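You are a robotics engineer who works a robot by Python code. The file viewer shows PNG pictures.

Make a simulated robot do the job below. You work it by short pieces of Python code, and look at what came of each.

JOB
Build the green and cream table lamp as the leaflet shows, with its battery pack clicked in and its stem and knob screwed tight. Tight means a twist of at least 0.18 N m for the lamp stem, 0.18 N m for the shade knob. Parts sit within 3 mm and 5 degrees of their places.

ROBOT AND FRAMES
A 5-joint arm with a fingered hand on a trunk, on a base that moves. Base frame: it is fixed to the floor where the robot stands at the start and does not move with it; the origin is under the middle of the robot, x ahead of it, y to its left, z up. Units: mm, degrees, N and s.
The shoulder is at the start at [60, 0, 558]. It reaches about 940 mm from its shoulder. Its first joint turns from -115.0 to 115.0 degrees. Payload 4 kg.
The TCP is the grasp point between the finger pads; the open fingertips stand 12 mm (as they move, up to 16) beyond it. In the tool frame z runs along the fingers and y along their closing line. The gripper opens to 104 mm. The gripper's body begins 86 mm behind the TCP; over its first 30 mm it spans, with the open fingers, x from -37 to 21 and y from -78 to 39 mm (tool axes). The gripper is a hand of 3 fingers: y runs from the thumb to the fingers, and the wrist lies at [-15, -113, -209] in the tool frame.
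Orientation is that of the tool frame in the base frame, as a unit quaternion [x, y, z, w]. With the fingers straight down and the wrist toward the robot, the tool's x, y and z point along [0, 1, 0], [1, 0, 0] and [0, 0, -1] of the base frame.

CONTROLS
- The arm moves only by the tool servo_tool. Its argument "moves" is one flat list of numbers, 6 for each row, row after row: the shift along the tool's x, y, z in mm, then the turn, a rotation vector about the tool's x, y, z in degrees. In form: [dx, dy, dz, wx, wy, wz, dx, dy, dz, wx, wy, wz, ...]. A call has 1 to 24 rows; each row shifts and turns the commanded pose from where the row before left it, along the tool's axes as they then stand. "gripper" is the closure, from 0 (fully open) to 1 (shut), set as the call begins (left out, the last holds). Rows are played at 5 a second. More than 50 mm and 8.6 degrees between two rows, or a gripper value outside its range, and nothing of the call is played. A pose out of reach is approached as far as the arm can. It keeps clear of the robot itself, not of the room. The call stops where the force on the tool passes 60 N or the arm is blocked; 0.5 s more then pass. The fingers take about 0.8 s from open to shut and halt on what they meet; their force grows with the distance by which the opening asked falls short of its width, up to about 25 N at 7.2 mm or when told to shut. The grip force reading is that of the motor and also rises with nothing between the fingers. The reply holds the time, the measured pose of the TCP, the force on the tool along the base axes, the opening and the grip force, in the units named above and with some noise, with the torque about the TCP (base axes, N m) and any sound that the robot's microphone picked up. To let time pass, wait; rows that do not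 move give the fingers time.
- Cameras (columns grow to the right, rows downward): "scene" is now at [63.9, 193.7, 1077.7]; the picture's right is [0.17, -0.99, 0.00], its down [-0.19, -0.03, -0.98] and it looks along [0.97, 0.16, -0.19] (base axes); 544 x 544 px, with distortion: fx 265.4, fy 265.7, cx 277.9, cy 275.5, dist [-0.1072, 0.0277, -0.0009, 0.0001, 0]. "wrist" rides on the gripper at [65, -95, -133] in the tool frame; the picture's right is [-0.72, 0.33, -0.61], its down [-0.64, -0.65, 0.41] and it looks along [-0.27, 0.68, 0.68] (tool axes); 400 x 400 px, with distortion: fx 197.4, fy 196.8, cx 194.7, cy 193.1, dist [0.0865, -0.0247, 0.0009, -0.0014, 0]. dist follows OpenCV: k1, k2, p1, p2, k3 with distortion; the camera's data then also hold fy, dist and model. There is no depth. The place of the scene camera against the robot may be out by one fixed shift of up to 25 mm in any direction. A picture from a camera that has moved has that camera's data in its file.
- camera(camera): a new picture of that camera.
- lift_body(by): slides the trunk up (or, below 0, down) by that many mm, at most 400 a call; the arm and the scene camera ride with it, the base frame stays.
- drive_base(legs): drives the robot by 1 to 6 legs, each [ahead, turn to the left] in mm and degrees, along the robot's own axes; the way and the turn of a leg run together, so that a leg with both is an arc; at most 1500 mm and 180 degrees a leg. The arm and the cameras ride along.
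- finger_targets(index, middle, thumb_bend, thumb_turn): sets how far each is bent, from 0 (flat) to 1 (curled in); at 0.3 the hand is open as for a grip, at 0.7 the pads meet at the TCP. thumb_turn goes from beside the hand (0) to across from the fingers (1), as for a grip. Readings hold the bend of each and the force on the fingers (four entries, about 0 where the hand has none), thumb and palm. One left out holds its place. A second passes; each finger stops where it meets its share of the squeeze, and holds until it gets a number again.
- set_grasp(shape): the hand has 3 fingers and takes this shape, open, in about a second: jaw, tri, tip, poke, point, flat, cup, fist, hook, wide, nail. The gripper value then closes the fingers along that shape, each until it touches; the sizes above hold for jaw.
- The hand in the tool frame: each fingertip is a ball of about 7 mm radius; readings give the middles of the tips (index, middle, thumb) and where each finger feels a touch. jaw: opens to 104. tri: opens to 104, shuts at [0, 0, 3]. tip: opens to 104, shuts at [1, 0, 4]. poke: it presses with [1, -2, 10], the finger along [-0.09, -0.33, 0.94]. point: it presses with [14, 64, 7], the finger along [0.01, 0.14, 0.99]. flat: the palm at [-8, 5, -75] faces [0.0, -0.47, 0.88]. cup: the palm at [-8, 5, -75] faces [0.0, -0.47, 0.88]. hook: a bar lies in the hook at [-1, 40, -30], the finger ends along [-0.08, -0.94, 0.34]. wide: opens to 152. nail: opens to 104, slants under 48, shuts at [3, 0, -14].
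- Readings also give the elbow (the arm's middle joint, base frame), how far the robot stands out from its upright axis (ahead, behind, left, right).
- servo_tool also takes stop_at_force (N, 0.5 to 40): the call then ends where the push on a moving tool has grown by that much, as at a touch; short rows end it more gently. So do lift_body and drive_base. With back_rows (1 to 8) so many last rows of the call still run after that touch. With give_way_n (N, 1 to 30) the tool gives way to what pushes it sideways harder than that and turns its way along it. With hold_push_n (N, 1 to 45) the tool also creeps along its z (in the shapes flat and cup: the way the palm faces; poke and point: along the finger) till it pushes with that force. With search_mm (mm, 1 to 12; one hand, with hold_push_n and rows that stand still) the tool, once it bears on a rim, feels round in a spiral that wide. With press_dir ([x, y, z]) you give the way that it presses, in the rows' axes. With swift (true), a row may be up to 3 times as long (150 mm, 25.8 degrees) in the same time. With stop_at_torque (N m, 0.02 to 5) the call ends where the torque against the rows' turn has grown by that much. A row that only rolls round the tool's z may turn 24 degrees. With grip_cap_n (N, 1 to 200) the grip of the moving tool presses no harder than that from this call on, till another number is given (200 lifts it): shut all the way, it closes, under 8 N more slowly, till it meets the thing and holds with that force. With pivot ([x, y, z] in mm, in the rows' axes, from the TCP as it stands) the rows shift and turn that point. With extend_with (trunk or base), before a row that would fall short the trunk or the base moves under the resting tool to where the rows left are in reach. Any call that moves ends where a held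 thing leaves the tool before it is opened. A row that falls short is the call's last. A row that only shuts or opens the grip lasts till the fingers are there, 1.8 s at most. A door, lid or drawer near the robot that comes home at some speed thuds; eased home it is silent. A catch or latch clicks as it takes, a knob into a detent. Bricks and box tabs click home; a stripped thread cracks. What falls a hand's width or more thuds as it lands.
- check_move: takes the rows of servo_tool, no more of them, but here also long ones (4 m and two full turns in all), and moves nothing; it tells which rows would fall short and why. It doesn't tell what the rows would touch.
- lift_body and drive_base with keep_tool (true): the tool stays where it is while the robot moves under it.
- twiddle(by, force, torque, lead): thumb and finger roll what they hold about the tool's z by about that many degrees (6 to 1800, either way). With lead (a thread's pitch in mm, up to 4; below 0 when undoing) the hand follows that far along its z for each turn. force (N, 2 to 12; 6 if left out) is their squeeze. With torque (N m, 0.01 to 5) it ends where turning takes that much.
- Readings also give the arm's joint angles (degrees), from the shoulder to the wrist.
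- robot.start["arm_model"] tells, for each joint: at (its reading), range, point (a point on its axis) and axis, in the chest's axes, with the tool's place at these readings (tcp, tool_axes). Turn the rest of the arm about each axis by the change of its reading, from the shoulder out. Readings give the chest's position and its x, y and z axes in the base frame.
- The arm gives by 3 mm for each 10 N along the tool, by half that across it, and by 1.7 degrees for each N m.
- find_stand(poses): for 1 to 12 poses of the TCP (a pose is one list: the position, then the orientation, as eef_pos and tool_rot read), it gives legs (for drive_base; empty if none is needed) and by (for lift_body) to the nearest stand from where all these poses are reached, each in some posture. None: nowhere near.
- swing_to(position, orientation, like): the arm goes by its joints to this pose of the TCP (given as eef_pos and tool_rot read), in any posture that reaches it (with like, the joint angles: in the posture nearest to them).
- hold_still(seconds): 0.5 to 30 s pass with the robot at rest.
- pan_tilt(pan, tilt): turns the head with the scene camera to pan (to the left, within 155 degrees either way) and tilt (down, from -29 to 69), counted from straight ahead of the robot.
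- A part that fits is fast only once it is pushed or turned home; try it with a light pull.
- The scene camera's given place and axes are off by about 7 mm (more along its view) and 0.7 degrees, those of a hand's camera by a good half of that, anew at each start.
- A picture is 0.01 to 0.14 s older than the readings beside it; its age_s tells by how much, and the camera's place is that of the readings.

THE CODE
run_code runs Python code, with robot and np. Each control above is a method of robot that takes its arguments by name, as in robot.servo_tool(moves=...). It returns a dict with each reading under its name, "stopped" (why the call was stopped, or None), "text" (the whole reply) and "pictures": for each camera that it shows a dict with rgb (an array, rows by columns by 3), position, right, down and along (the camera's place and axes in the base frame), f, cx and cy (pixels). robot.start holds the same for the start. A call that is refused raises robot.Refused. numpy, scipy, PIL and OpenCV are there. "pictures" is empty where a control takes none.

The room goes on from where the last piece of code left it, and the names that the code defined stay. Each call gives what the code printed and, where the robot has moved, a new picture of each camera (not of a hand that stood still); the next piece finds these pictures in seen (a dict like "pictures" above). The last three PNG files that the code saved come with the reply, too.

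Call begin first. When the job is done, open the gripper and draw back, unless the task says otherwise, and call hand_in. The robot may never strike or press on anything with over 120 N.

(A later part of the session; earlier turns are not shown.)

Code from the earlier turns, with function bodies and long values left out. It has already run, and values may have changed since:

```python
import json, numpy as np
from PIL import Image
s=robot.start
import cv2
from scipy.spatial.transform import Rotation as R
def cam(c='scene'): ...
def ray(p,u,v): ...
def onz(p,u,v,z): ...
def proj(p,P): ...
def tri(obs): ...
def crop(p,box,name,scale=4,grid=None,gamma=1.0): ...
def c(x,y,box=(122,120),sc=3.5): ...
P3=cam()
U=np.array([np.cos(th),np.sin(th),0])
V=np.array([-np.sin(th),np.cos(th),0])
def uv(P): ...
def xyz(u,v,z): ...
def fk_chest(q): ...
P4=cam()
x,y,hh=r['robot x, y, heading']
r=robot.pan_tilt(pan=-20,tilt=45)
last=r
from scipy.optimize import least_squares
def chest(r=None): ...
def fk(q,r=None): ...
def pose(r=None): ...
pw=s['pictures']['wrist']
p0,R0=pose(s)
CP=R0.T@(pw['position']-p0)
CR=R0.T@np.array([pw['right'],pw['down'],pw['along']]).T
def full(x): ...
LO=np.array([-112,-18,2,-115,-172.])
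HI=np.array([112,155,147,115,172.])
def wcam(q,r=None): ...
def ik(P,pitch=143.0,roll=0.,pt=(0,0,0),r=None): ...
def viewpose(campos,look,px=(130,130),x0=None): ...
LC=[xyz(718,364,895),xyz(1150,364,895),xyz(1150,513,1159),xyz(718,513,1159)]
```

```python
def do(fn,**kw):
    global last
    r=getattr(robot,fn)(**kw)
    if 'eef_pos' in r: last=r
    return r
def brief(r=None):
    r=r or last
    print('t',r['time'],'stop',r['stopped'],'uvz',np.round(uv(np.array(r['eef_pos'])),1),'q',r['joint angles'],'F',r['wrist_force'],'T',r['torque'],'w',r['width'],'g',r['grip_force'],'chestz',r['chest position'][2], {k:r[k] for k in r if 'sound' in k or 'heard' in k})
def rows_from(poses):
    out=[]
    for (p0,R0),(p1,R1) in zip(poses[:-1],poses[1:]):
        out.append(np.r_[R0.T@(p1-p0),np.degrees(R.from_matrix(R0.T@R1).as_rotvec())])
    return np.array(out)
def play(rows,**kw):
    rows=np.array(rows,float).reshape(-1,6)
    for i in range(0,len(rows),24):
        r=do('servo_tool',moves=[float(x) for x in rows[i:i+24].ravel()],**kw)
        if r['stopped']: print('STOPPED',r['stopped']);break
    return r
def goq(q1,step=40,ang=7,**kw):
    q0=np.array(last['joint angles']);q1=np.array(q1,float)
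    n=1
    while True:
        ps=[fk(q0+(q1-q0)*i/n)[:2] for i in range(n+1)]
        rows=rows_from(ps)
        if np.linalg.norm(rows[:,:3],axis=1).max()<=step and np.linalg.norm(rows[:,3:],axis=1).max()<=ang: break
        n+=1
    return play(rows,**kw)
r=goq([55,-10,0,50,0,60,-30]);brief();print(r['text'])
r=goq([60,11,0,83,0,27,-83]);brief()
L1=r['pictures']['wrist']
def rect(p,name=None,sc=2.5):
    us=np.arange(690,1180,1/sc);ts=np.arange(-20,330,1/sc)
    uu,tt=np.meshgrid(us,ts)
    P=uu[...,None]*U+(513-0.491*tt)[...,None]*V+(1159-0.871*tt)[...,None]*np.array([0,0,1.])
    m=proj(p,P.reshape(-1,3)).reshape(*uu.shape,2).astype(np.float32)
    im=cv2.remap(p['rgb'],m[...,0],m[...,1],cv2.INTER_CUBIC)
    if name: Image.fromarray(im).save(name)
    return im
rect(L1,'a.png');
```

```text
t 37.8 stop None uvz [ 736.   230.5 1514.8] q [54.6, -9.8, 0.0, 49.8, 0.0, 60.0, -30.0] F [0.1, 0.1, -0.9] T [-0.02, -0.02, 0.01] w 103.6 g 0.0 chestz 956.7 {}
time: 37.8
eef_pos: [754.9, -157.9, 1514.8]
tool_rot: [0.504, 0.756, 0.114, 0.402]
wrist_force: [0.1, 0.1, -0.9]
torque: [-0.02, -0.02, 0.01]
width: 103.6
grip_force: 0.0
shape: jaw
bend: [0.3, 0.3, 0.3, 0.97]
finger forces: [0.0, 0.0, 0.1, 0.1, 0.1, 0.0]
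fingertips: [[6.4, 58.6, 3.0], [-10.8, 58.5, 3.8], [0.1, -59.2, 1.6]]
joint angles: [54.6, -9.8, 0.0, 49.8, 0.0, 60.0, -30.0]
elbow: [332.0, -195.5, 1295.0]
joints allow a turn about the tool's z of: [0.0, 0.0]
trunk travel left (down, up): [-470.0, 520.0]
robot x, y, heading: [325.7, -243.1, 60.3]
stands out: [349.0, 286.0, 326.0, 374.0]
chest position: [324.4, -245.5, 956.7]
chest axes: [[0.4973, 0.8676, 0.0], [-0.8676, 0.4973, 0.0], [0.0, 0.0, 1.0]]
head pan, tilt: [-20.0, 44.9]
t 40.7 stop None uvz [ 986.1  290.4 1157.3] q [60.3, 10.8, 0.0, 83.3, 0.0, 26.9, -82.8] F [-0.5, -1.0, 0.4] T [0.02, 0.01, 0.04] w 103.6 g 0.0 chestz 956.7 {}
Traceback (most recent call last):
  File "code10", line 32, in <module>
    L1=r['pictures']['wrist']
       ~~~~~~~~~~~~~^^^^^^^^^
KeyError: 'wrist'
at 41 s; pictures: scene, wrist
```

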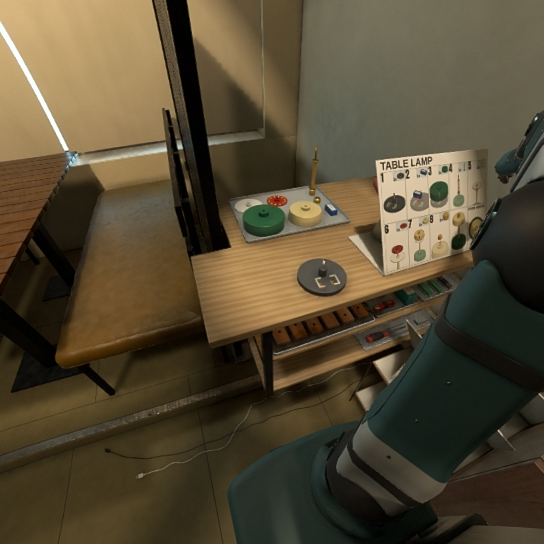

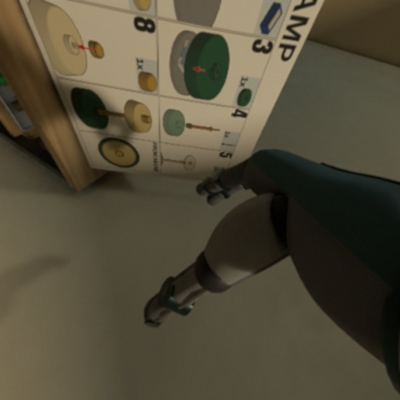

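```python
L1=seen['wrist']
def rect(p,name=None,sc=2.5,ur=(690,1180),tr=(-20,330)):
    us=np.arange(*ur,1/sc);ts=np.arange(*tr,1/sc)
    uu,tt=np.meshgrid(us,ts)
    P=uu[...,None]*U+(513-0.491*tt)[...,None]*V+(1159-0.871*tt)[...,None]*np.array([0,0,1.])
    m=proj(p,P.reshape(-1,3)).reshape(*uu.shape,2).astype(np.float32)
    im=cv2.remap(p['rgb'],m[...,0],m[...,1],cv2.INTER_CUBIC)
    if name: Image.fromarray(im).save(name)
    return im
rect(L1,'a.png')
HP=np.array([[x,y,z] for x in(-37,24) for y in(-70,74) for z in (12,-129)]+[[95,-95,-133],[65,-120,-110],[-15,-113,-209]],float)
mask=np.ones((400,400),np.uint8);cv2.fillPoly(mask,[np.array([[185,180],[255,140],[400,170],[400,400],[380,400],[285,270],[160,340],[130,320],[200,230]])],0)
def LP(u,t): return xyz(u,513-.491*t,1159-.871*t)
def score(q,u0,u1,t0,t1):
    p,Rm,pts=fk(q);H=np.array([uv(p+Rm@h) for h in HP])
    d=(-0.871*(H[:,1]-364)+0.491*(H[:,2]-895)).min()
    if d<55 or H[:,2].min()<990 or H[:,0].max()>1090: return -1
    c=wcam(q);G=np.array([LP(u,t) for u in np.linspace(u0,u1,3) for t in np.linspace(t0,t1,3)])
    if ((G-c['position'])@c['along']/np.linalg.norm(G-c['position'],axis=1)).min()<0.55: return -1
    a=proj(c,G)
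    if a.min()<3 or a.max()>396: return -1
    if mask[a[:,1].astype(int),a[:,0].astype(int)].min()==0: return -1
    b=proj(c,G+U)-a;e=proj(c,G+LP(0,1)-LP(0,0))-a
    return np.mean([np.linalg.svd(np.array([x,y]))[1][1] for x,y in zip(b,e)])
rng=np.random.default_rng(0);best={}
for reg in [(720,890,40,170),(720,890,170,300),(890,1140,40,170),(890,1140,170,300)]:
    bq=None;bs=-1
    for i in range(2500):
        x=rng.uniform([25,-15,40,-20,-150],[70,50,130,90,150]) if (i<1200 or bq is None) else np.clip(bq+rng.normal(0,1,5)*[1.5,2,3,4,8],LO+3,HI-3)
        sc=score(full(x),*reg)
        if sc>bs: bs,bq=sc,x
    best[reg]=bq;print(reg,bs,np.round(bq) if bq is not None else None, np.round(uv(fk(full(bq))[0])) if bq is not None else None)
```

```text
(720, 890, 40, 170) 0.8930461671893752 [48.  7. 85. 69. 89.] [ 776.  378. 1095.]
(720, 890, 170, 300) 0.7785737789402514 [60.  7. 92. 67. -6.] [ 794.  237. 1032.]
(890, 1140, 40, 170) 0.6732290502178527 [ 56.   4. 107.  21. 105.] [ 885.  357. 1067.]
(890, 1140, 170, 300) 0.6822711011163909 [68. 22. 72. 62. 72.] [ 964.  260. 1055.]
at 41 s; pictures: a.png
```

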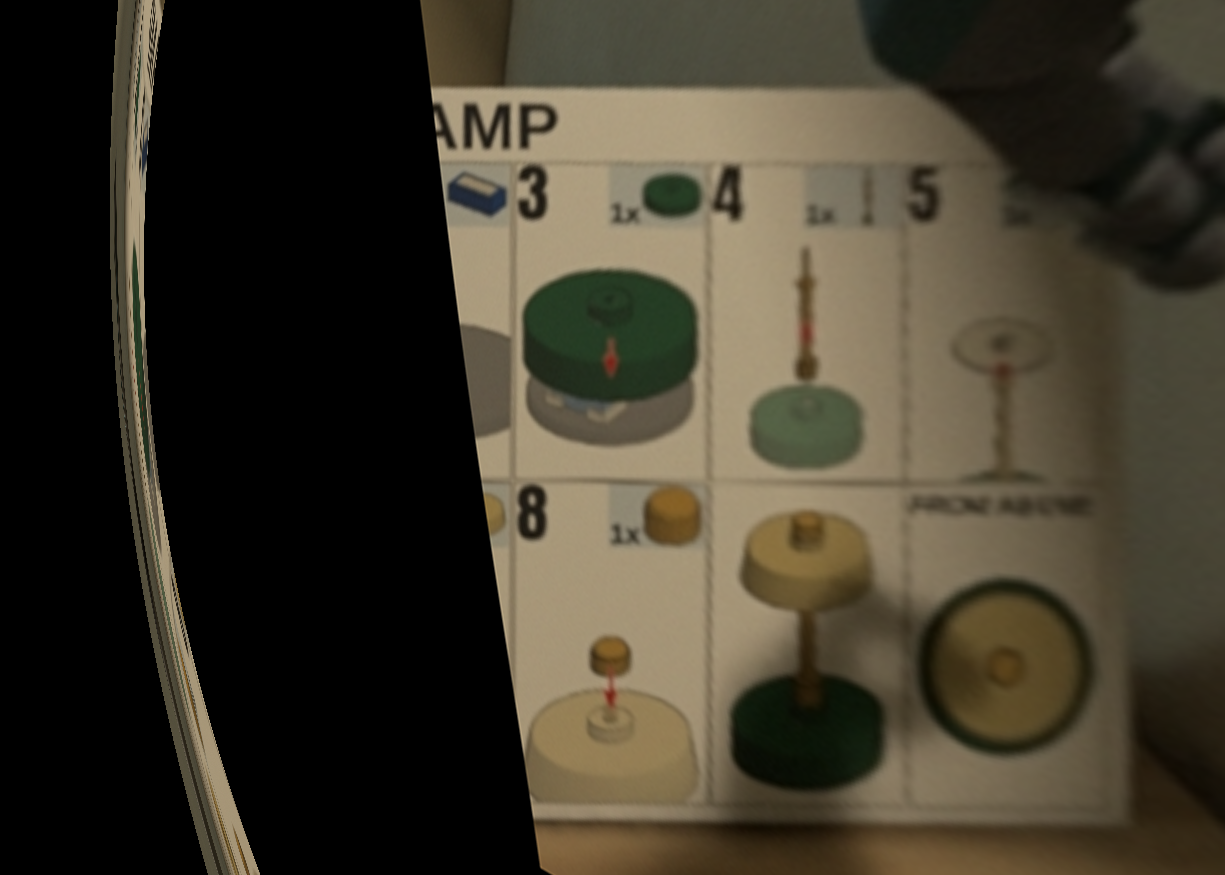

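```python
def clear(q0,q1):
    m=1e9
    for t in np.linspace(0,1,20):
        p,Rm,_=fk(np.array(q0)*(1-t)+np.array(q1)*t);H=np.array([uv(p+Rm@h) for h in HP])
        m=min(m,(-0.871*(H[:,1]-364)+0.491*(H[:,2]-895)).min())
    return m
qa=full([60,7,92,67,-6]);qb=full([49,7,84,69,89])
print(clear(last['joint angles'],qa),clear(qa,qb))
if clear(last['joint angles'],qa)>45 and clear(qa,qb)>45:
    goq(qa);brief();L2=cam('wrist');rect(L2,'a.png',3.5,(700,1000),(0,330))
    goq(qb);brief();L3=cam('wrist');rect(L3,'b.png',3,(700,1160),(0,330))
```

```text
97.62151620571706 65.75081161108031
t 43.8 stop None uvz [ 795.9  237.8 1034.3] q [60.1, 7.0, 0.0, 91.8, 0.0, 67.2, -6.3] F [0.0, 0.1, -0.4] T [-0.02, 0.03, 0.03] w 103.6 g 0.1 chestz 956.7 {}
t 46.9 stop None uvz [ 783.7  373.6 1104. ] q [49.1, 7.1, 0.0, 83.9, 0.0, 69.0, 89.0] F [-0.1, 0.2, 0.5] T [-0.02, 0.01, -0.02] w 103.6 g 0.0 chestz 956.7 {}
at 47 s; pictures: scene, wrist, a.png, b.png
```

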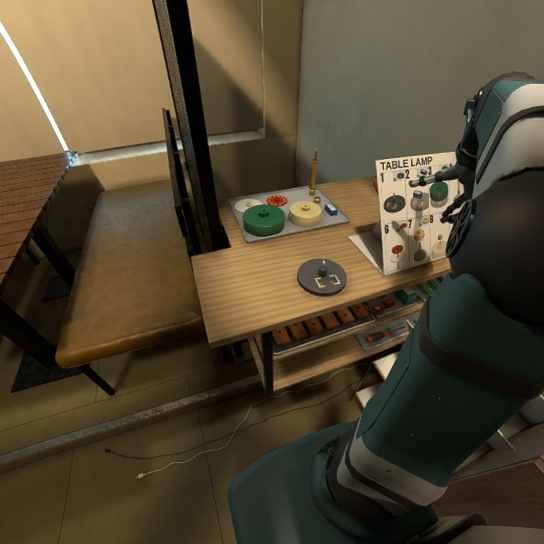

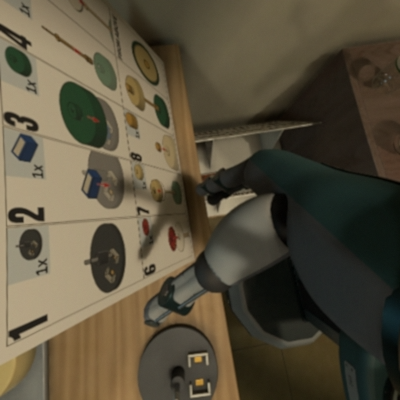

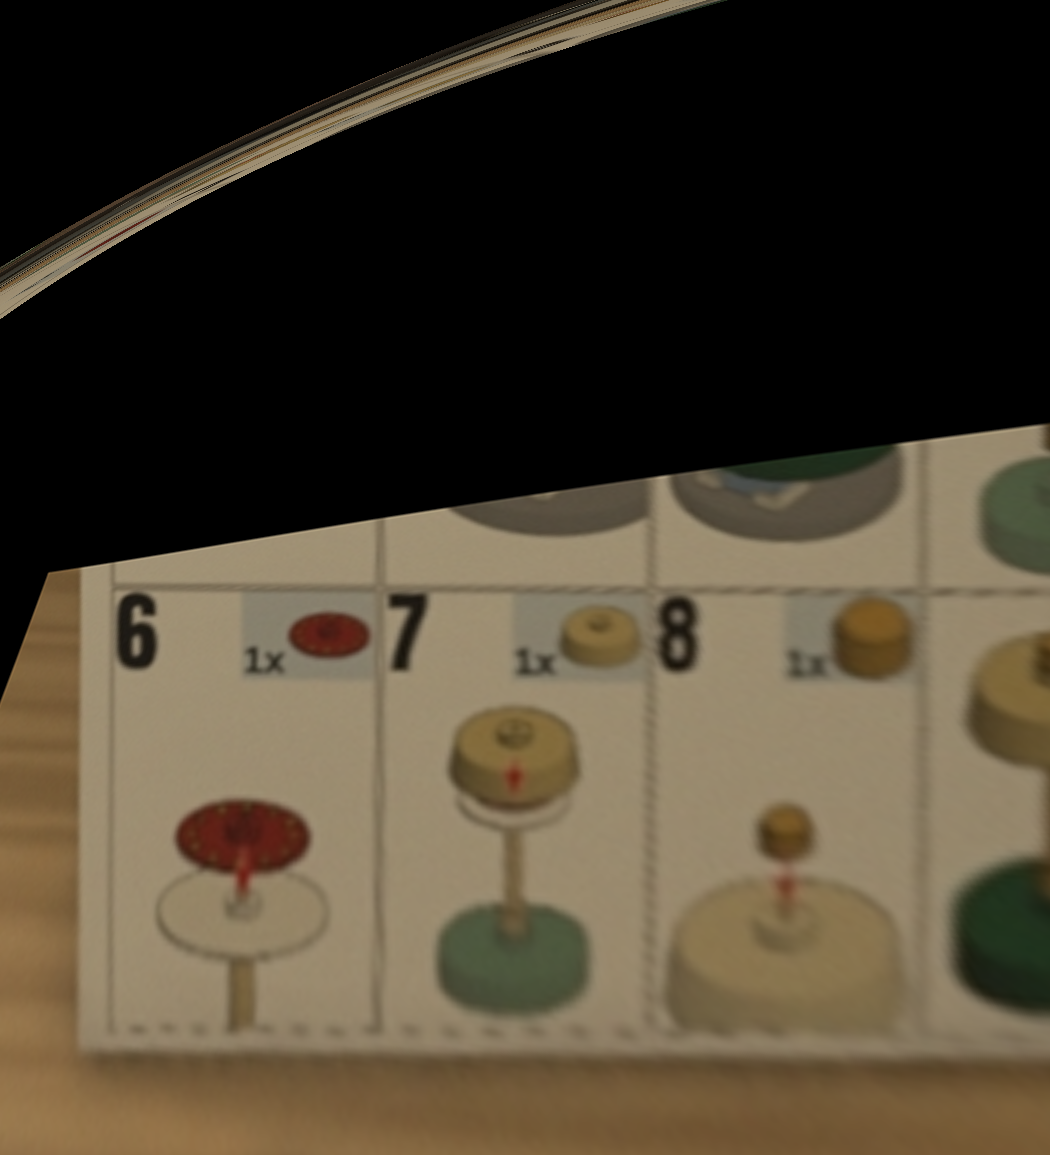

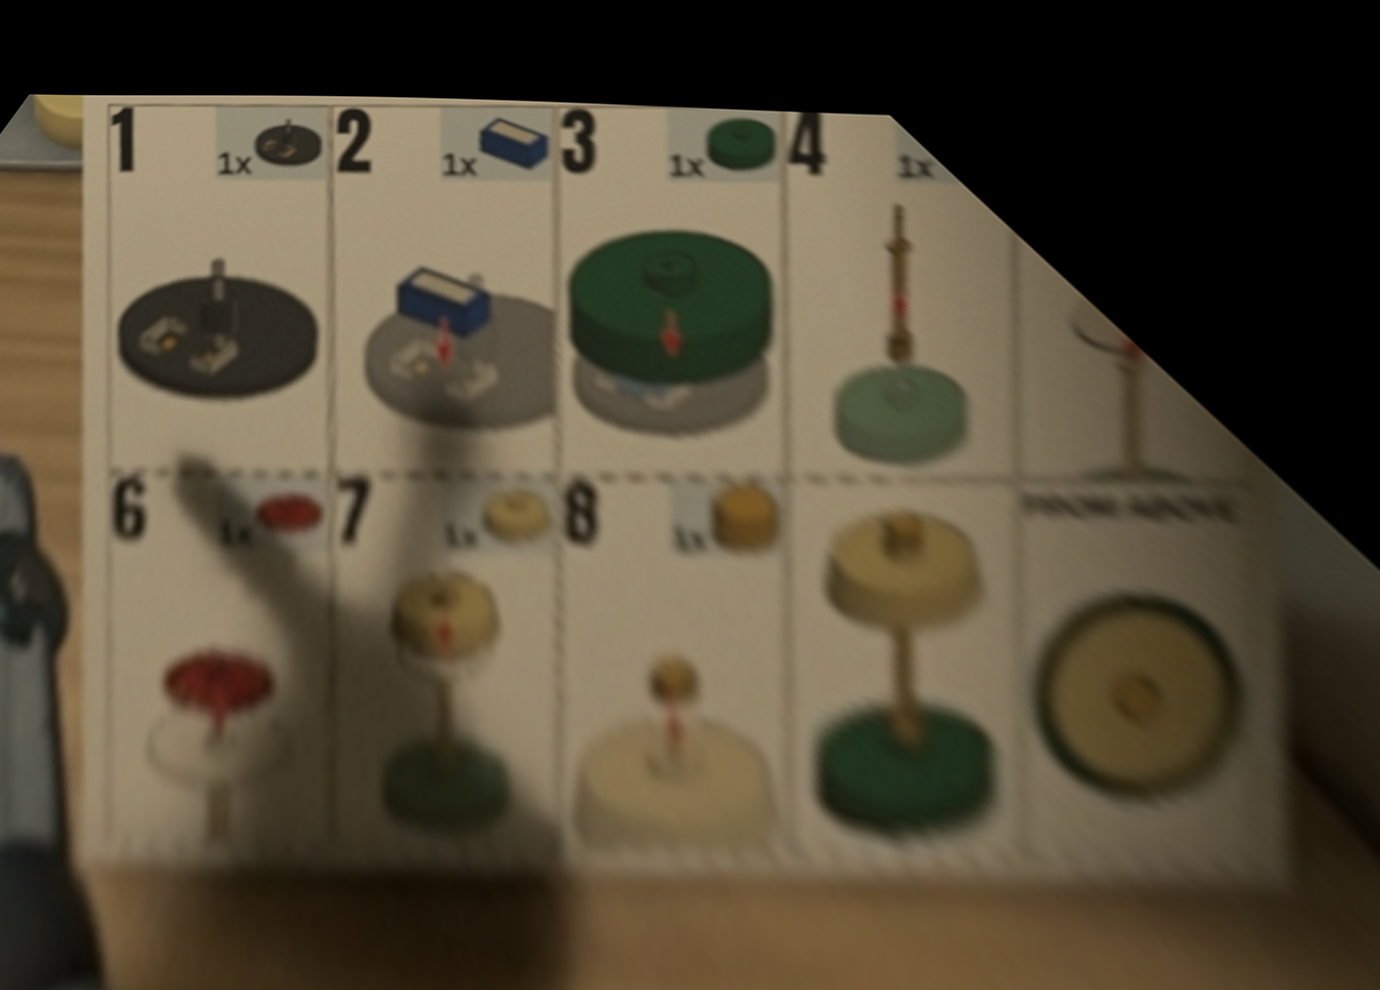

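```python
q,e=ik(xyz(640,330,1130),150,0);print(q,e,clear(last['joint angles'],q))
goq(q);brief()
q,e=ik(xyz(560,430,1060),165,0);print(q,e)
goq(q);brief()
B1=cam('wrist')
c3=np.array([-1.3,0.3,956.5])
for z in (-100,-120,-140):
    print(z,[np.round(onz(P3,*a,956.5+z)-c3)[:2].tolist() for a in [(345,422),(219,455),(250,420),(300,385),(235,500),(408,440)]])
do('pan_tilt',pan=-20,tilt=69);P5=cam();crop(P5,(0,0,544,544),'b.png',2,grid=40,gamma=.7)
crop(B1,(0,0,400,400),'a.png',2.5,grid=20)
```

```text
[ 37.45848684 -12.48157816   0.          99.57585514   0.
  62.90572302   0.        ] 3.553401417602044e-11 65.91353207338331
t 50.3 stop None uvz [ 641.   329.5 1128.4] q [37.6, -12.6, 0.0, 99.9, 0.0, 62.5, 0.0] F [0.2, -1.4, -0.6] T [-0.01, -0.03, -0.02] w 103.6 g 0.0 chestz 956.7 {}
[21.43567746  5.58290272  0.         89.53513554  0.         69.88196173
  0.        ] 1.1368683772161603e-13
t 51.6 stop None uvz [ 557.5  430.8 1060.8] q [21.3, 5.8, 0.0, 89.3, 0.0, 70.2, -0.2] F [0.8, 0.3, -0.3] T [-0.02, -0.01, 0.0] w 103.6 g 0.1 chestz 956.7 {}
-100 [[48.0, -33.0], [115.0, 192.0], [141.0, 118.0], [149.0, 1.0], [42.0, 195.0], [-39.0, -113.0]]
-120 [[49.0, -39.0], [118.0, 194.0], [145.0, 117.0], [154.0, -3.0], [43.0, 198.0], [-41.0, -122.0]]
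-140 [[49.0, -45.0], [122.0, 197.0], [149.0, 117.0], [159.0, -8.0], [43.0, 200.0], [-43.0, -131.0]]
at 53 s; pictures: scene, wrist, b.png, a.png
```

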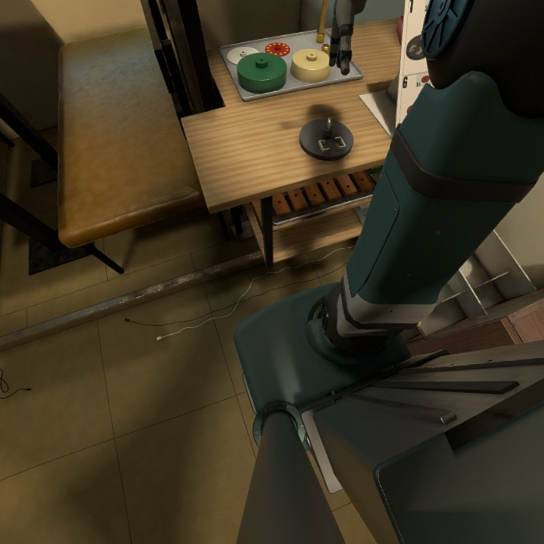

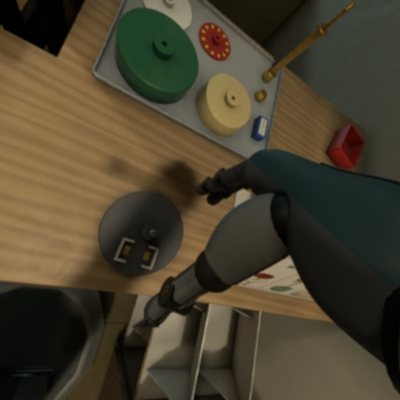

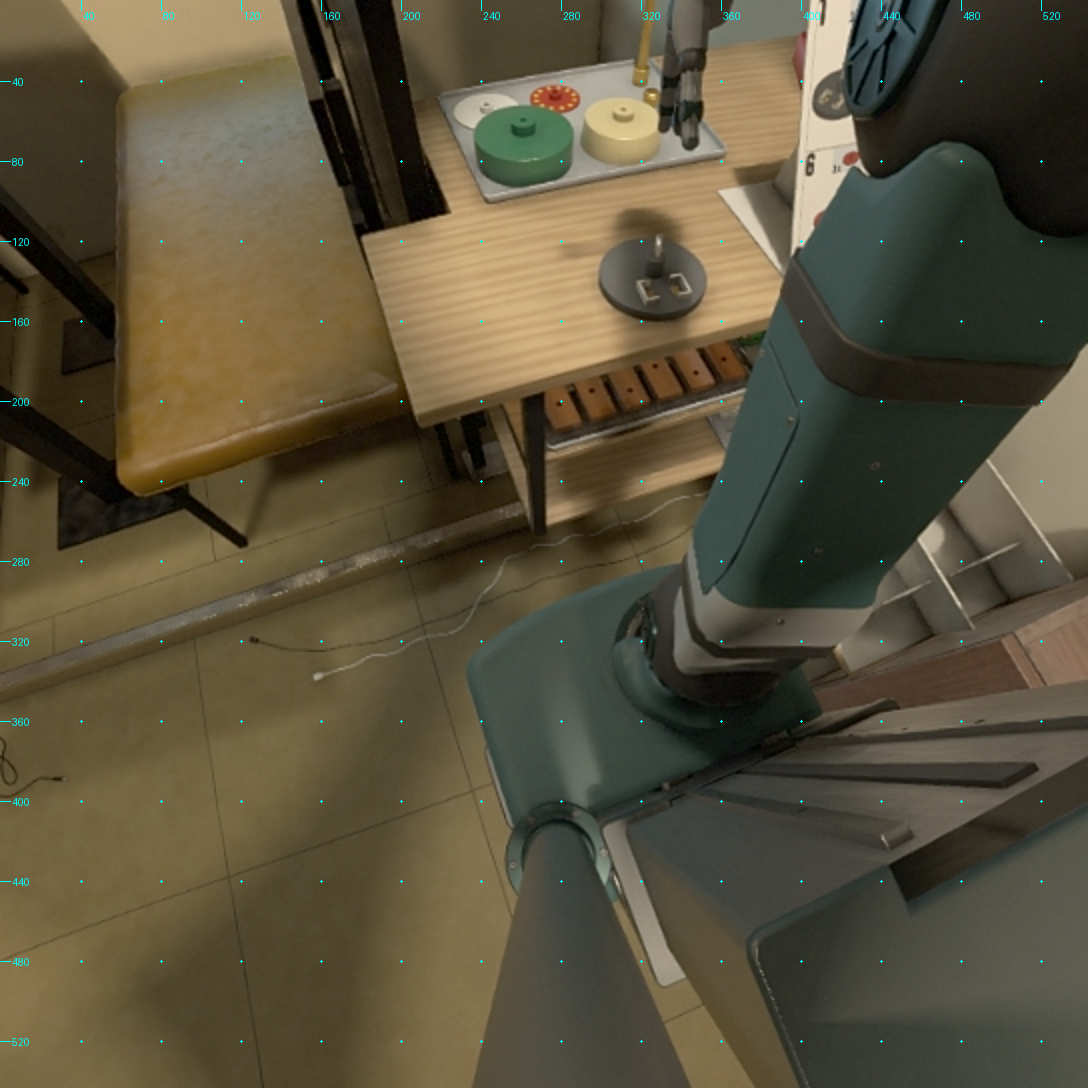

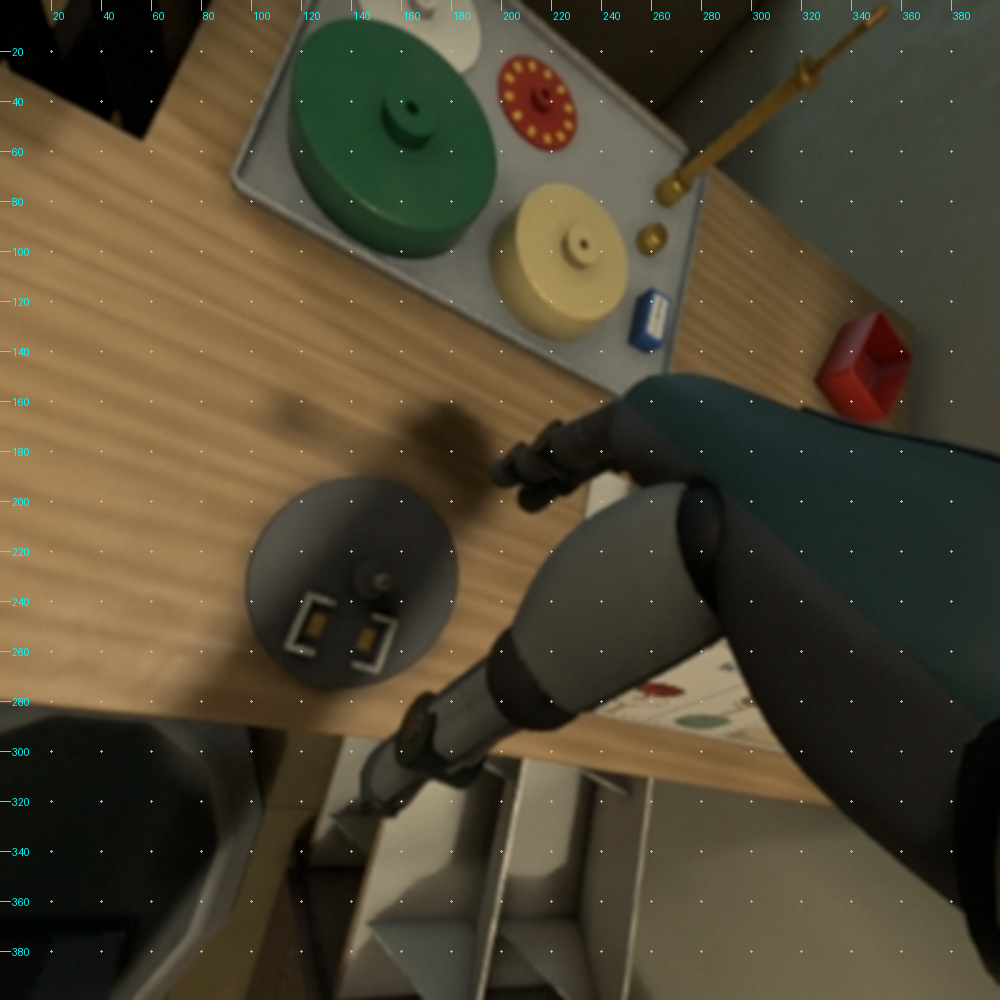

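```python
q,e=ik(xyz(480,400,1130),165,0);goq(q)
do('lift_body',by=130);brief()
do('drive_base',legs=[[60,0]]);brief();x,y,hh=last['robot x, y, heading'];print(uv(np.array([x,y,0])),hh)
do('pan_tilt',pan=-30,tilt=48)
DS=[]
def snap(c='wrist'):
    global last
    r=do('hold_still',seconds=0.6)
    p=cam(c);p['tcp'],p['Rt']=pose(r);p['q']=r['joint angles'];p['tips']=r['fingertips']
    return p
plan=[((520,470,1040),170,0),((520,470,1040),175,60),((520,470,1040),175,120),((540,470,1040),175,-60),((540,470,1040),175,-120),((551,430,1020),143,0)]
for P,pt,ro in plan:
    q,e=ik(xyz(*P),pt,ro);p,Rm,_=fk(q);H=np.array([uv(p+Rm@h) for h in HP]);print(np.round(q),round(e,1),np.round(H.min(0)),np.round(H.max(0)))
```

```text
t 56.0 stop None uvz [ 480.3  401.9 1258.2] q [12.5, -1.6, 0.0, 86.3, 0.0, 80.3, 0.2] F [-0.5, -0.1, -0.6] T [-0.05, 0.0, 0.02] w 103.7 g 0.2 chestz 1085.4 {}
t 57.2 stop None uvz [ 480.   462.8 1257.9] q [12.5, -1.5, 0.0, 86.1, 0.0, 80.4, 0.1] F [0.2, 0.4, -0.4] T [-0.03, 0.02, -0.01] w 103.7 g 0.1 chestz 1085.1 {}
[402.00063728   2.42850299   0.        ] 60.3
[ 17.   8.   0. 110.   0.  51.   0.] 0.0 [422. 394. 996.] [ 594.  596. 1278.]
[ 21.   7.   0. 113.   0.  55.  60.] 0.0 [453. 421. 986.] [ 659.  551. 1274.]
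[ 19.   2.   0. 119.   0.  54. 120.] 0.0 [450. 338. 981.] [ 626.  531. 1271.]
[ 15.  12.   0. 106.   0.  57. -60.] 0.0 [426. 390. 987.] [ 610.  588. 1277.]
[  13.    6.    0.  113.    0.   55. -120.] 0.0 [397. 364. 982.] [ 607.  521. 1274.]
[ 24.  -9.   0. 139.   0.  14.   0.] 0.0 [ 426.  321. 1008.] [ 615.  507. 1229.]
at 58 s; pictures: scene, wrist
```

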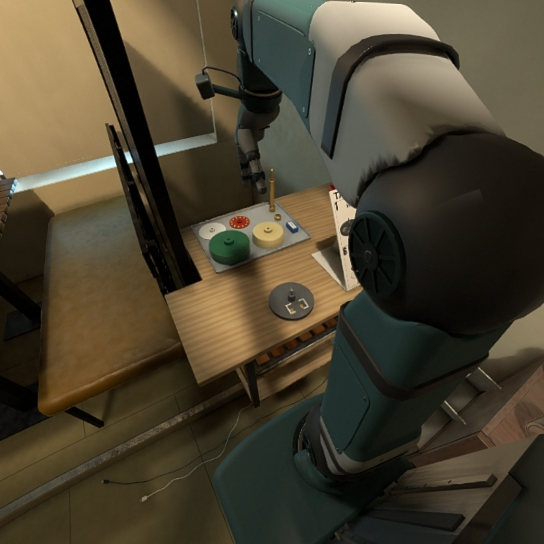

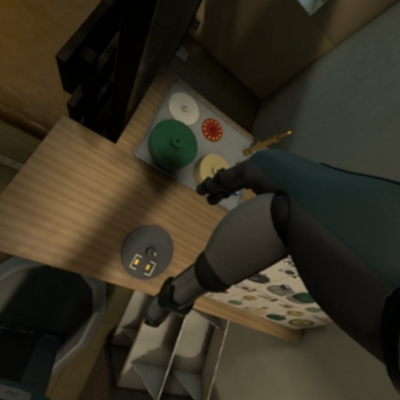

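```python
plan=[((520,470,1050),170,0),((520,470,1050),175,60),((520,470,1050),175,120),((551,440,1030),150,0),((540,470,1050),175,-60),((540,470,1050),175,-120),((560,620,1060),170,-50),((600,650,1060),170,0),((600,620,1060),175,50)]
for P,pt,ro in plan:
    q,e=ik(xyz(*P),pt,ro);p,Rm,_=fk(q);H=np.array([uv(p+Rm@h) for h in HP]);print(np.round(q),round(e,1),np.round(H.min(0)),np.round(H.max(0)))
for P,pt,ro in plan[:7]:
    q,e=ik(xyz(*P),pt,ro);r=goq(q,stop_at_force=None) if False else goq(q);brief()
    if r['stopped']:break
    DS.append(snap())
def sheet(ps,name,cols=3,g=0.8):
    ims=[(255*(p['rgb']/255.)**g).astype(np.uint8) for p in ps]
    while len(ims)%cols: ims.append(ims[0]*0)
    Image.fromarray(np.vstack([np.hstack(ims[i:i+cols]) for i in range(0,len(ims),cols)])).save(name)
sheet(DS,'a.png',4)
```

```text
[ 17.   8.   0. 109.   0.  53.   0.] 0.0 [ 422.  394. 1006.] [ 594.  596. 1288.]
[ 21.   6.   0. 112.   0.  57.  60.] 0.0 [453. 421. 996.] [ 659.  551. 1284.]
[ 19.   1.   0. 119.   0.  56. 120.] 0.0 [450. 338. 991.] [ 626.  531. 1281.]
[ 23.  -5.   0. 131.   0.  25.   0.] 0.0 [ 433.  355. 1009.] [ 620.  531. 1251.]
[ 15.  11.   0. 105.   0.  59. -60.] 0.0 [426. 390. 997.] [ 610.  588. 1287.]
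[  13.    6.    0.  112.    0.   57. -120.] 0.0 [397. 364. 992.] [ 607.  521. 1284.]
[ 13.  33.   0.  71.   0.  66. -50.] 0.0 [ 457.  532. 1009.] [ 626.  741. 1297.]
[19. 42.  0. 56.  0. 72.  0.] 0.0 [ 502.  574. 1016.] [ 677.  775. 1298.]
[22. 35.  0. 69.  0. 72. 50.] 0.0 [ 532.  564. 1007.] [ 739.  699. 1295.]
t 60.2 stop None uvz [ 520.7  469.  1049.9] q [17.6, 7.6, 0.0, 109.4, 0.0, 52.9, 0.0] F [-0.2, 0.9, 1.1] T [0.0, 0.0, -0.01] w 103.7 g 0.0 chestz 1084.7 {}
t 63.3 stop None uvz [ 517.7  471.9 1050.4] q [20.4, 6.3, 0.0, 111.6, 0.0, 57.1, 60.2] F [0.1, -0.1, -0.8] T [0.02, -0.01, 0.0] w 103.7 g 0.0 chestz 1084.7 {}
t 66.0 stop None uvz [ 518.8  468.8 1048.8] q [18.5, 0.8, 0.0, 118.7, 0.0, 55.3, 119.9] F [0.0, 0.2, 0.9] T [0.01, 0.0, -0.01] w 103.7 g 0.2 chestz 1084.7 {}
t 70.5 stop None uvz [ 550.8  440.5 1028.7] q [23.0, -5.3, 0.0, 130.5, 0.0, 25.1, -0.2] F [-0.2, 0.1, 0.1] T [0.0, 0.01, 0.0] w 103.7 g 0.0 chestz 1084.7 {}
t 73.7 stop None uvz [ 537.8  469.  1048.5] q [14.9, 11.1, 0.0, 105.3, 0.0, 58.5, -60.0] F [-0.1, -0.2, -0.3] T [0.0, -0.02, -0.01] w 103.7 g 0.1 chestz 1084.7 {}
t 76.4 stop None uvz [ 538.5  470.1 1048.9] q [12.8, 5.5, 0.0, 112.7, 0.0, 56.8, -120.0] F [-0.3, 0.2, 0.8] T [0.01, -0.03, 0.0] w 103.7 g 0.0 chestz 1084.7 {}
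t 79.6 stop None uvz [ 558.3  621.8 1060.4] q [13.4, 33.3, 0.0, 70.7, 0.0, 65.9, -50.1] F [0.3, -0.5, -0.1] T [0.0, -0.01, 0.0] w 103.7 g 0.0 chestz 1084.7 {}
at 80 s; pictures: scene, wrist, a.png
```

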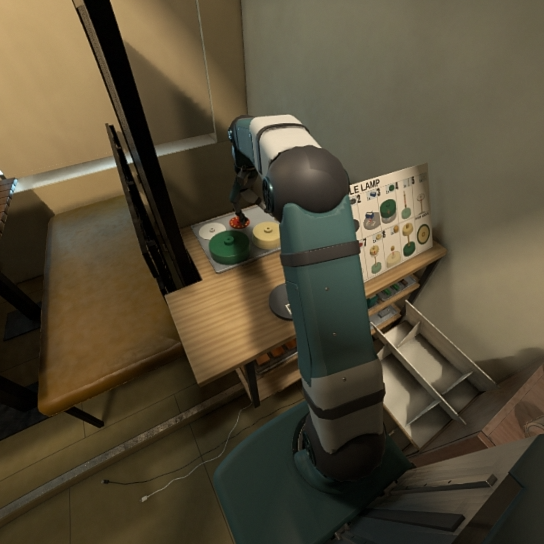

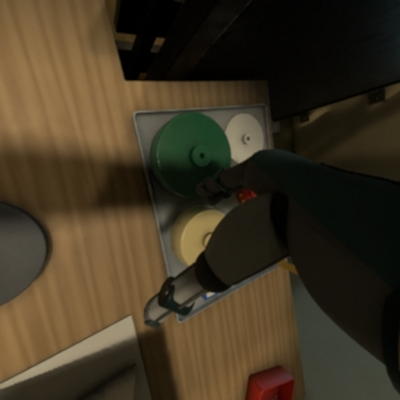

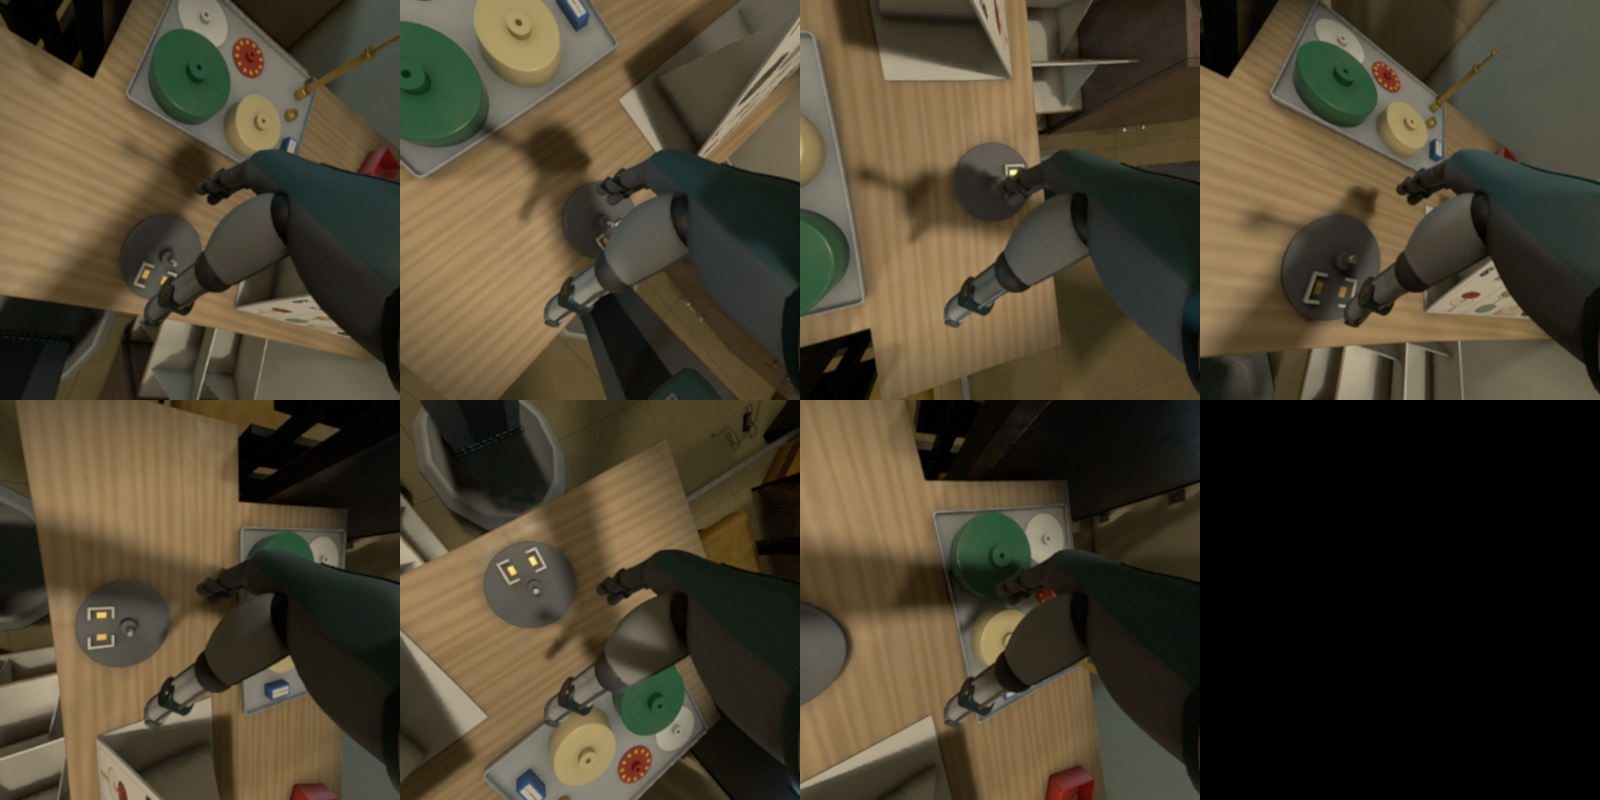

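```python
for P,pt,ro in [((600,650,1060),170,0),((600,670,1060),172,35),((560,740,1060),160,0)]:
    q,e=ik(xyz(*P),pt,ro);p,Rm,_=fk(q);H=np.array([uv(p+Rm@h) for h in HP]);print(np.round(q),round(e,1),np.round(H.min(0)),np.round(H.max(0)))
    if e>1: continue
    r=goq(q);brief()
    if r['stopped']:break
    DS.append(snap())
for i,n in zip((7,8,9),'abc'): crop(DS[i],(0,0,400,400),n+'.png',2.5,grid=20)
```

```text
[19. 42.  0. 56.  0. 72.  0.] 0.0 [ 502.  574. 1016.] [ 677.  775. 1298.]
t 82.2 stop None uvz [ 599.1  650.6 1059.6] q [19.3, 42.0, 0.0, 56.3, 0.0, 71.7, 0.4] F [0.1, -0.1, -1.4] T [-0.02, -0.04, 0.0] w 103.7 g 0.0 chestz 1084.7 {}
[20. 45.  0. 51.  0. 76. 35.] 0.0 [ 531.  600. 1009.] [ 731.  758. 1295.]
t 84.4 stop None uvz [ 601.4  669.3 1058.9] q [20.4, 45.0, 0.0, 51.5, 0.0, 75.5, 34.8] F [-0.1, 0.5, -0.4] T [0.01, -0.02, -0.03] w 103.7 g 0.0 chestz 1084.7 {}
[14. 52.  0. 39.  0. 69.  0.] 0.0 [ 455.  663. 1027.] [ 623.  851. 1293.]
t 86.8 stop None uvz [ 557.   740.5 1059.2] q [13.6, 51.7, 0.0, 39.9, 0.0, 68.3, -0.1] F [-0.4, 0.4, 0.5] T [0.03, -0.01, -0.01] w 103.7 g 0.2 chestz 1084.7 {}
at 87 s; pictures: scene, wrist, a.png, b.png, c.png
```

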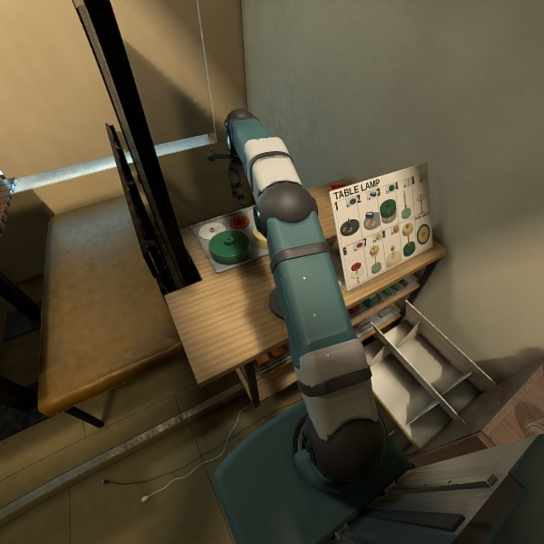

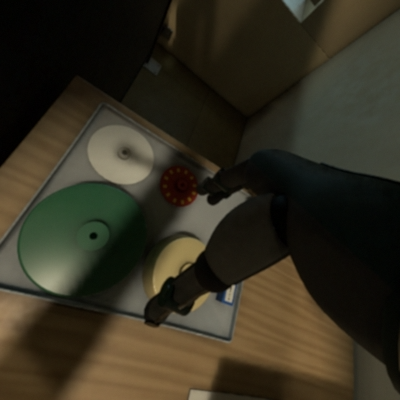

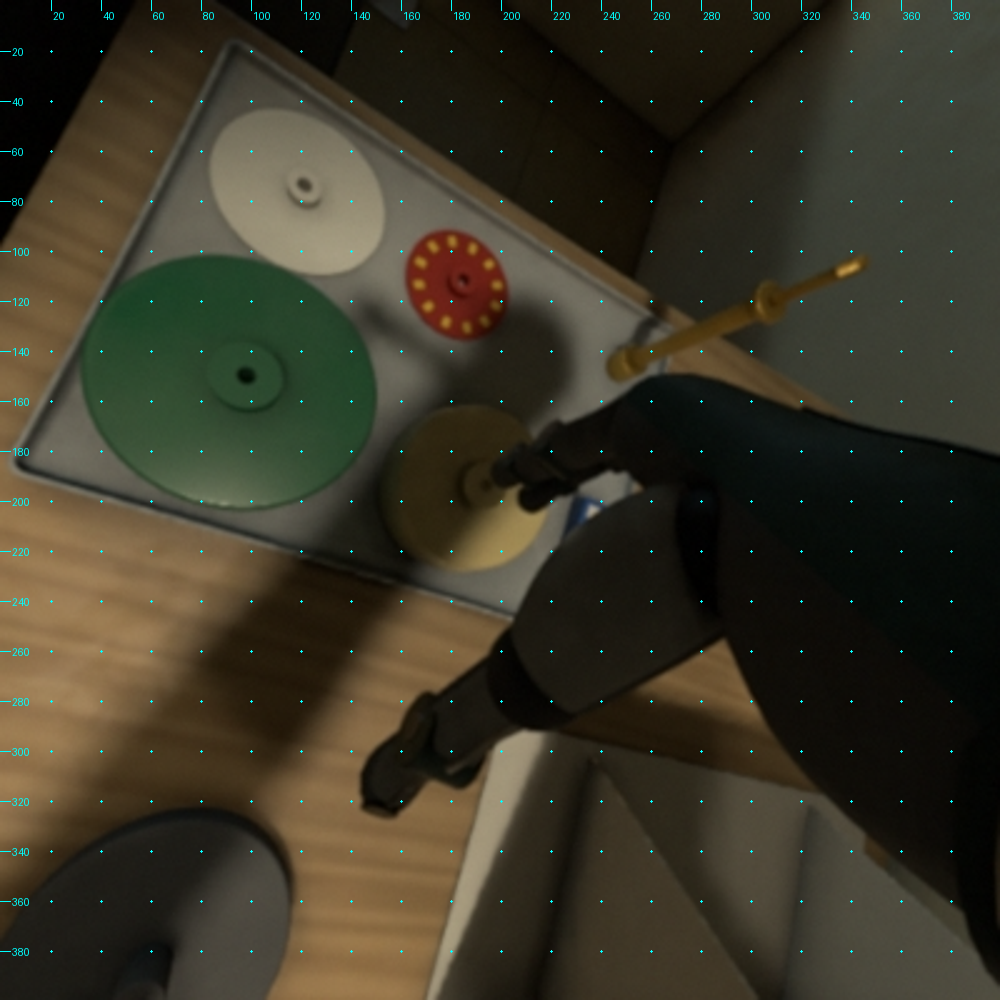

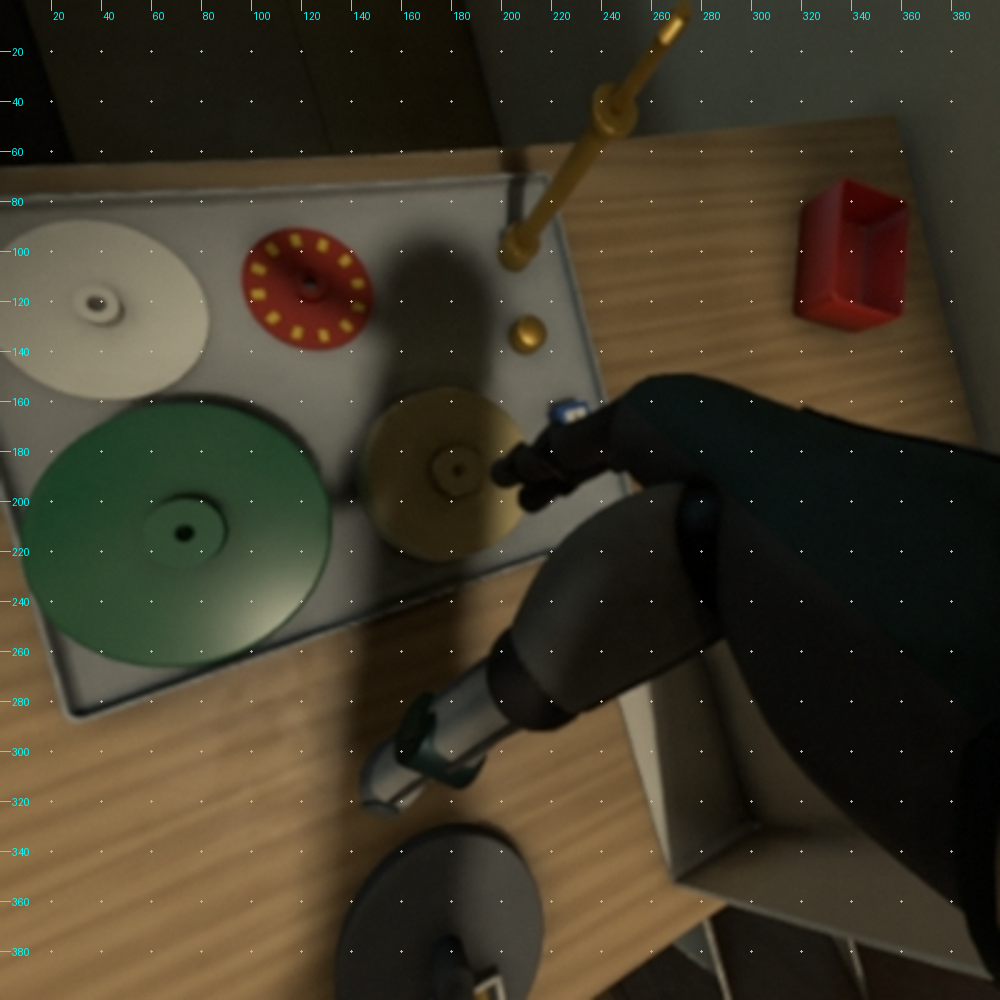

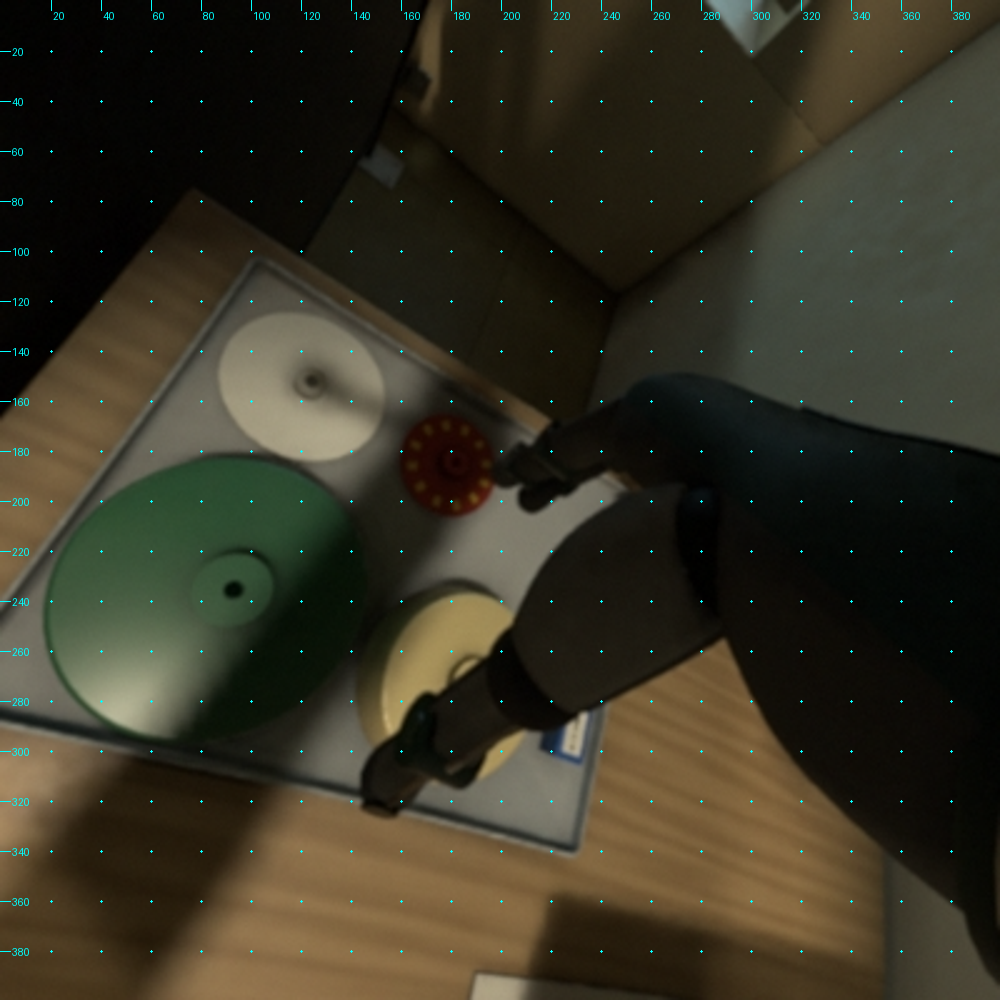

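```python
def blob(p,uv0,kind,rad=5,it=3):
    a=p['rgb'].astype(float);u,v=uv0
    for _ in range(it):
        x0,y0=int(round(u)),int(round(v))
        if x0-rad<0 or y0-rad<0 or x0+rad>=a.shape[1] or y0+rad>=a.shape[0]: return None
        w=a[y0-rad:y0+rad+1,x0-rad:x0+rad+1];yy,xx=np.mgrid[y0-rad:y0+rad+1,x0-rad:x0+rad+1]
        g={'dark':-w.sum(2),'yel':w[...,0]+w[...,1]-2*w[...,2],'grn':w[...,1],'bright':w.sum(2)}[kind]
        m=np.hypot(xx-u,yy-v)<=rad+.3
        t=0.5*(np.percentile(g[m],35)+g[m].max());ww=np.clip(g-t,0,None)*m
        if ww.sum()==0: return None
        u,v=(ww*xx).sum()/ww.sum(),(ww*yy).sum()/ww.sum()
    return np.array([u,v])
def c25(x,y): return np.array([x/2.5-.5,y/2.5-.5])
init={'green':([(7,c25(246,376)),(8,c25(184,533)),(9,c25(234,590)),(0,(199,67)),(5,(261,302))],'dark',5),
'cream':([(8,c25(458,470)),(0,(263,121)),(1,(119,22)),(5,(188,353))],'dark',4),
'white':([(7,c25(304,184)),(8,c25(96,304)),(9,c25(312,381)),(5,(278,330))],'dark',3),
'c1':([(0,(146,273)),(4,(101,215)),(5,(133,161))],'yel',6),
'c2':([(4,(101,237)),(5,(112,170)),(2,(213,172))],'yel',6)}
PT={}
for k,(ob,kind,rad) in init.items():
    X,e=tri([(DS[i],*a) for i,a in ob]);PT[k]=X;print(k,np.round(uv(X),1),e)
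def vis(a):
    return 6<a[0]<393 and 6<a[1]<393 and cv2.erode(mask,np.ones((1,1),np.uint8))[int(a[1]),int(a[0])]
OBS=[]
tiles=[]
for k,(ob,kind,rad) in init.items():
    row=[]
    for i,p in enumerate(DS):
        a=proj(p,PT[k])[0];t=np.zeros((120,120,3),np.uint8)
        if (PT[k]-p['position'])@p['along']/np.linalg.norm(PT[k]-p['position'])>.55 and 6<a[0]<393 and 6<a[1]<393:
            b=blob(p,a,kind,rad)
            if b is not None:
                OBS.append((k,i,b))
                M=np.array([[5,0,60-5*b[0]],[0,5,60-5*b[1]]]);t=cv2.warpAffine(p['rgb'],M,(120,120),flags=cv2.INTER_CUBIC);t=(255*(t/255.)**.7).astype(np.uint8)
                cv2.circle(t,(60,60),1,(0,255,255),-1)
        cv2.putText(t,f'{k}{i}',(2,12),0,.4,(255,255,255));row.append(t)
    tiles.append(np.hstack(row))
Image.fromarray(np.vstack(tiles)).save('a.png')
```

```text
green [493.1 717.6 935.6] [0.4, 0.8, 2.5, 1.2, 3.4]
cream [641.6 712.5 923.4] [0.4, 2.2, 3.4, 4.8]
white [478.9 855.7 892.8] [1.8, 1.0, 1.9, 1.0]
c1 [540.5 394.9 896.1] [2.8, 2.2, 1.5]
c2 [571.  393.4 900.3] [2.3, 1.1, 3.4]
at 87 s; pictures: a.png
```

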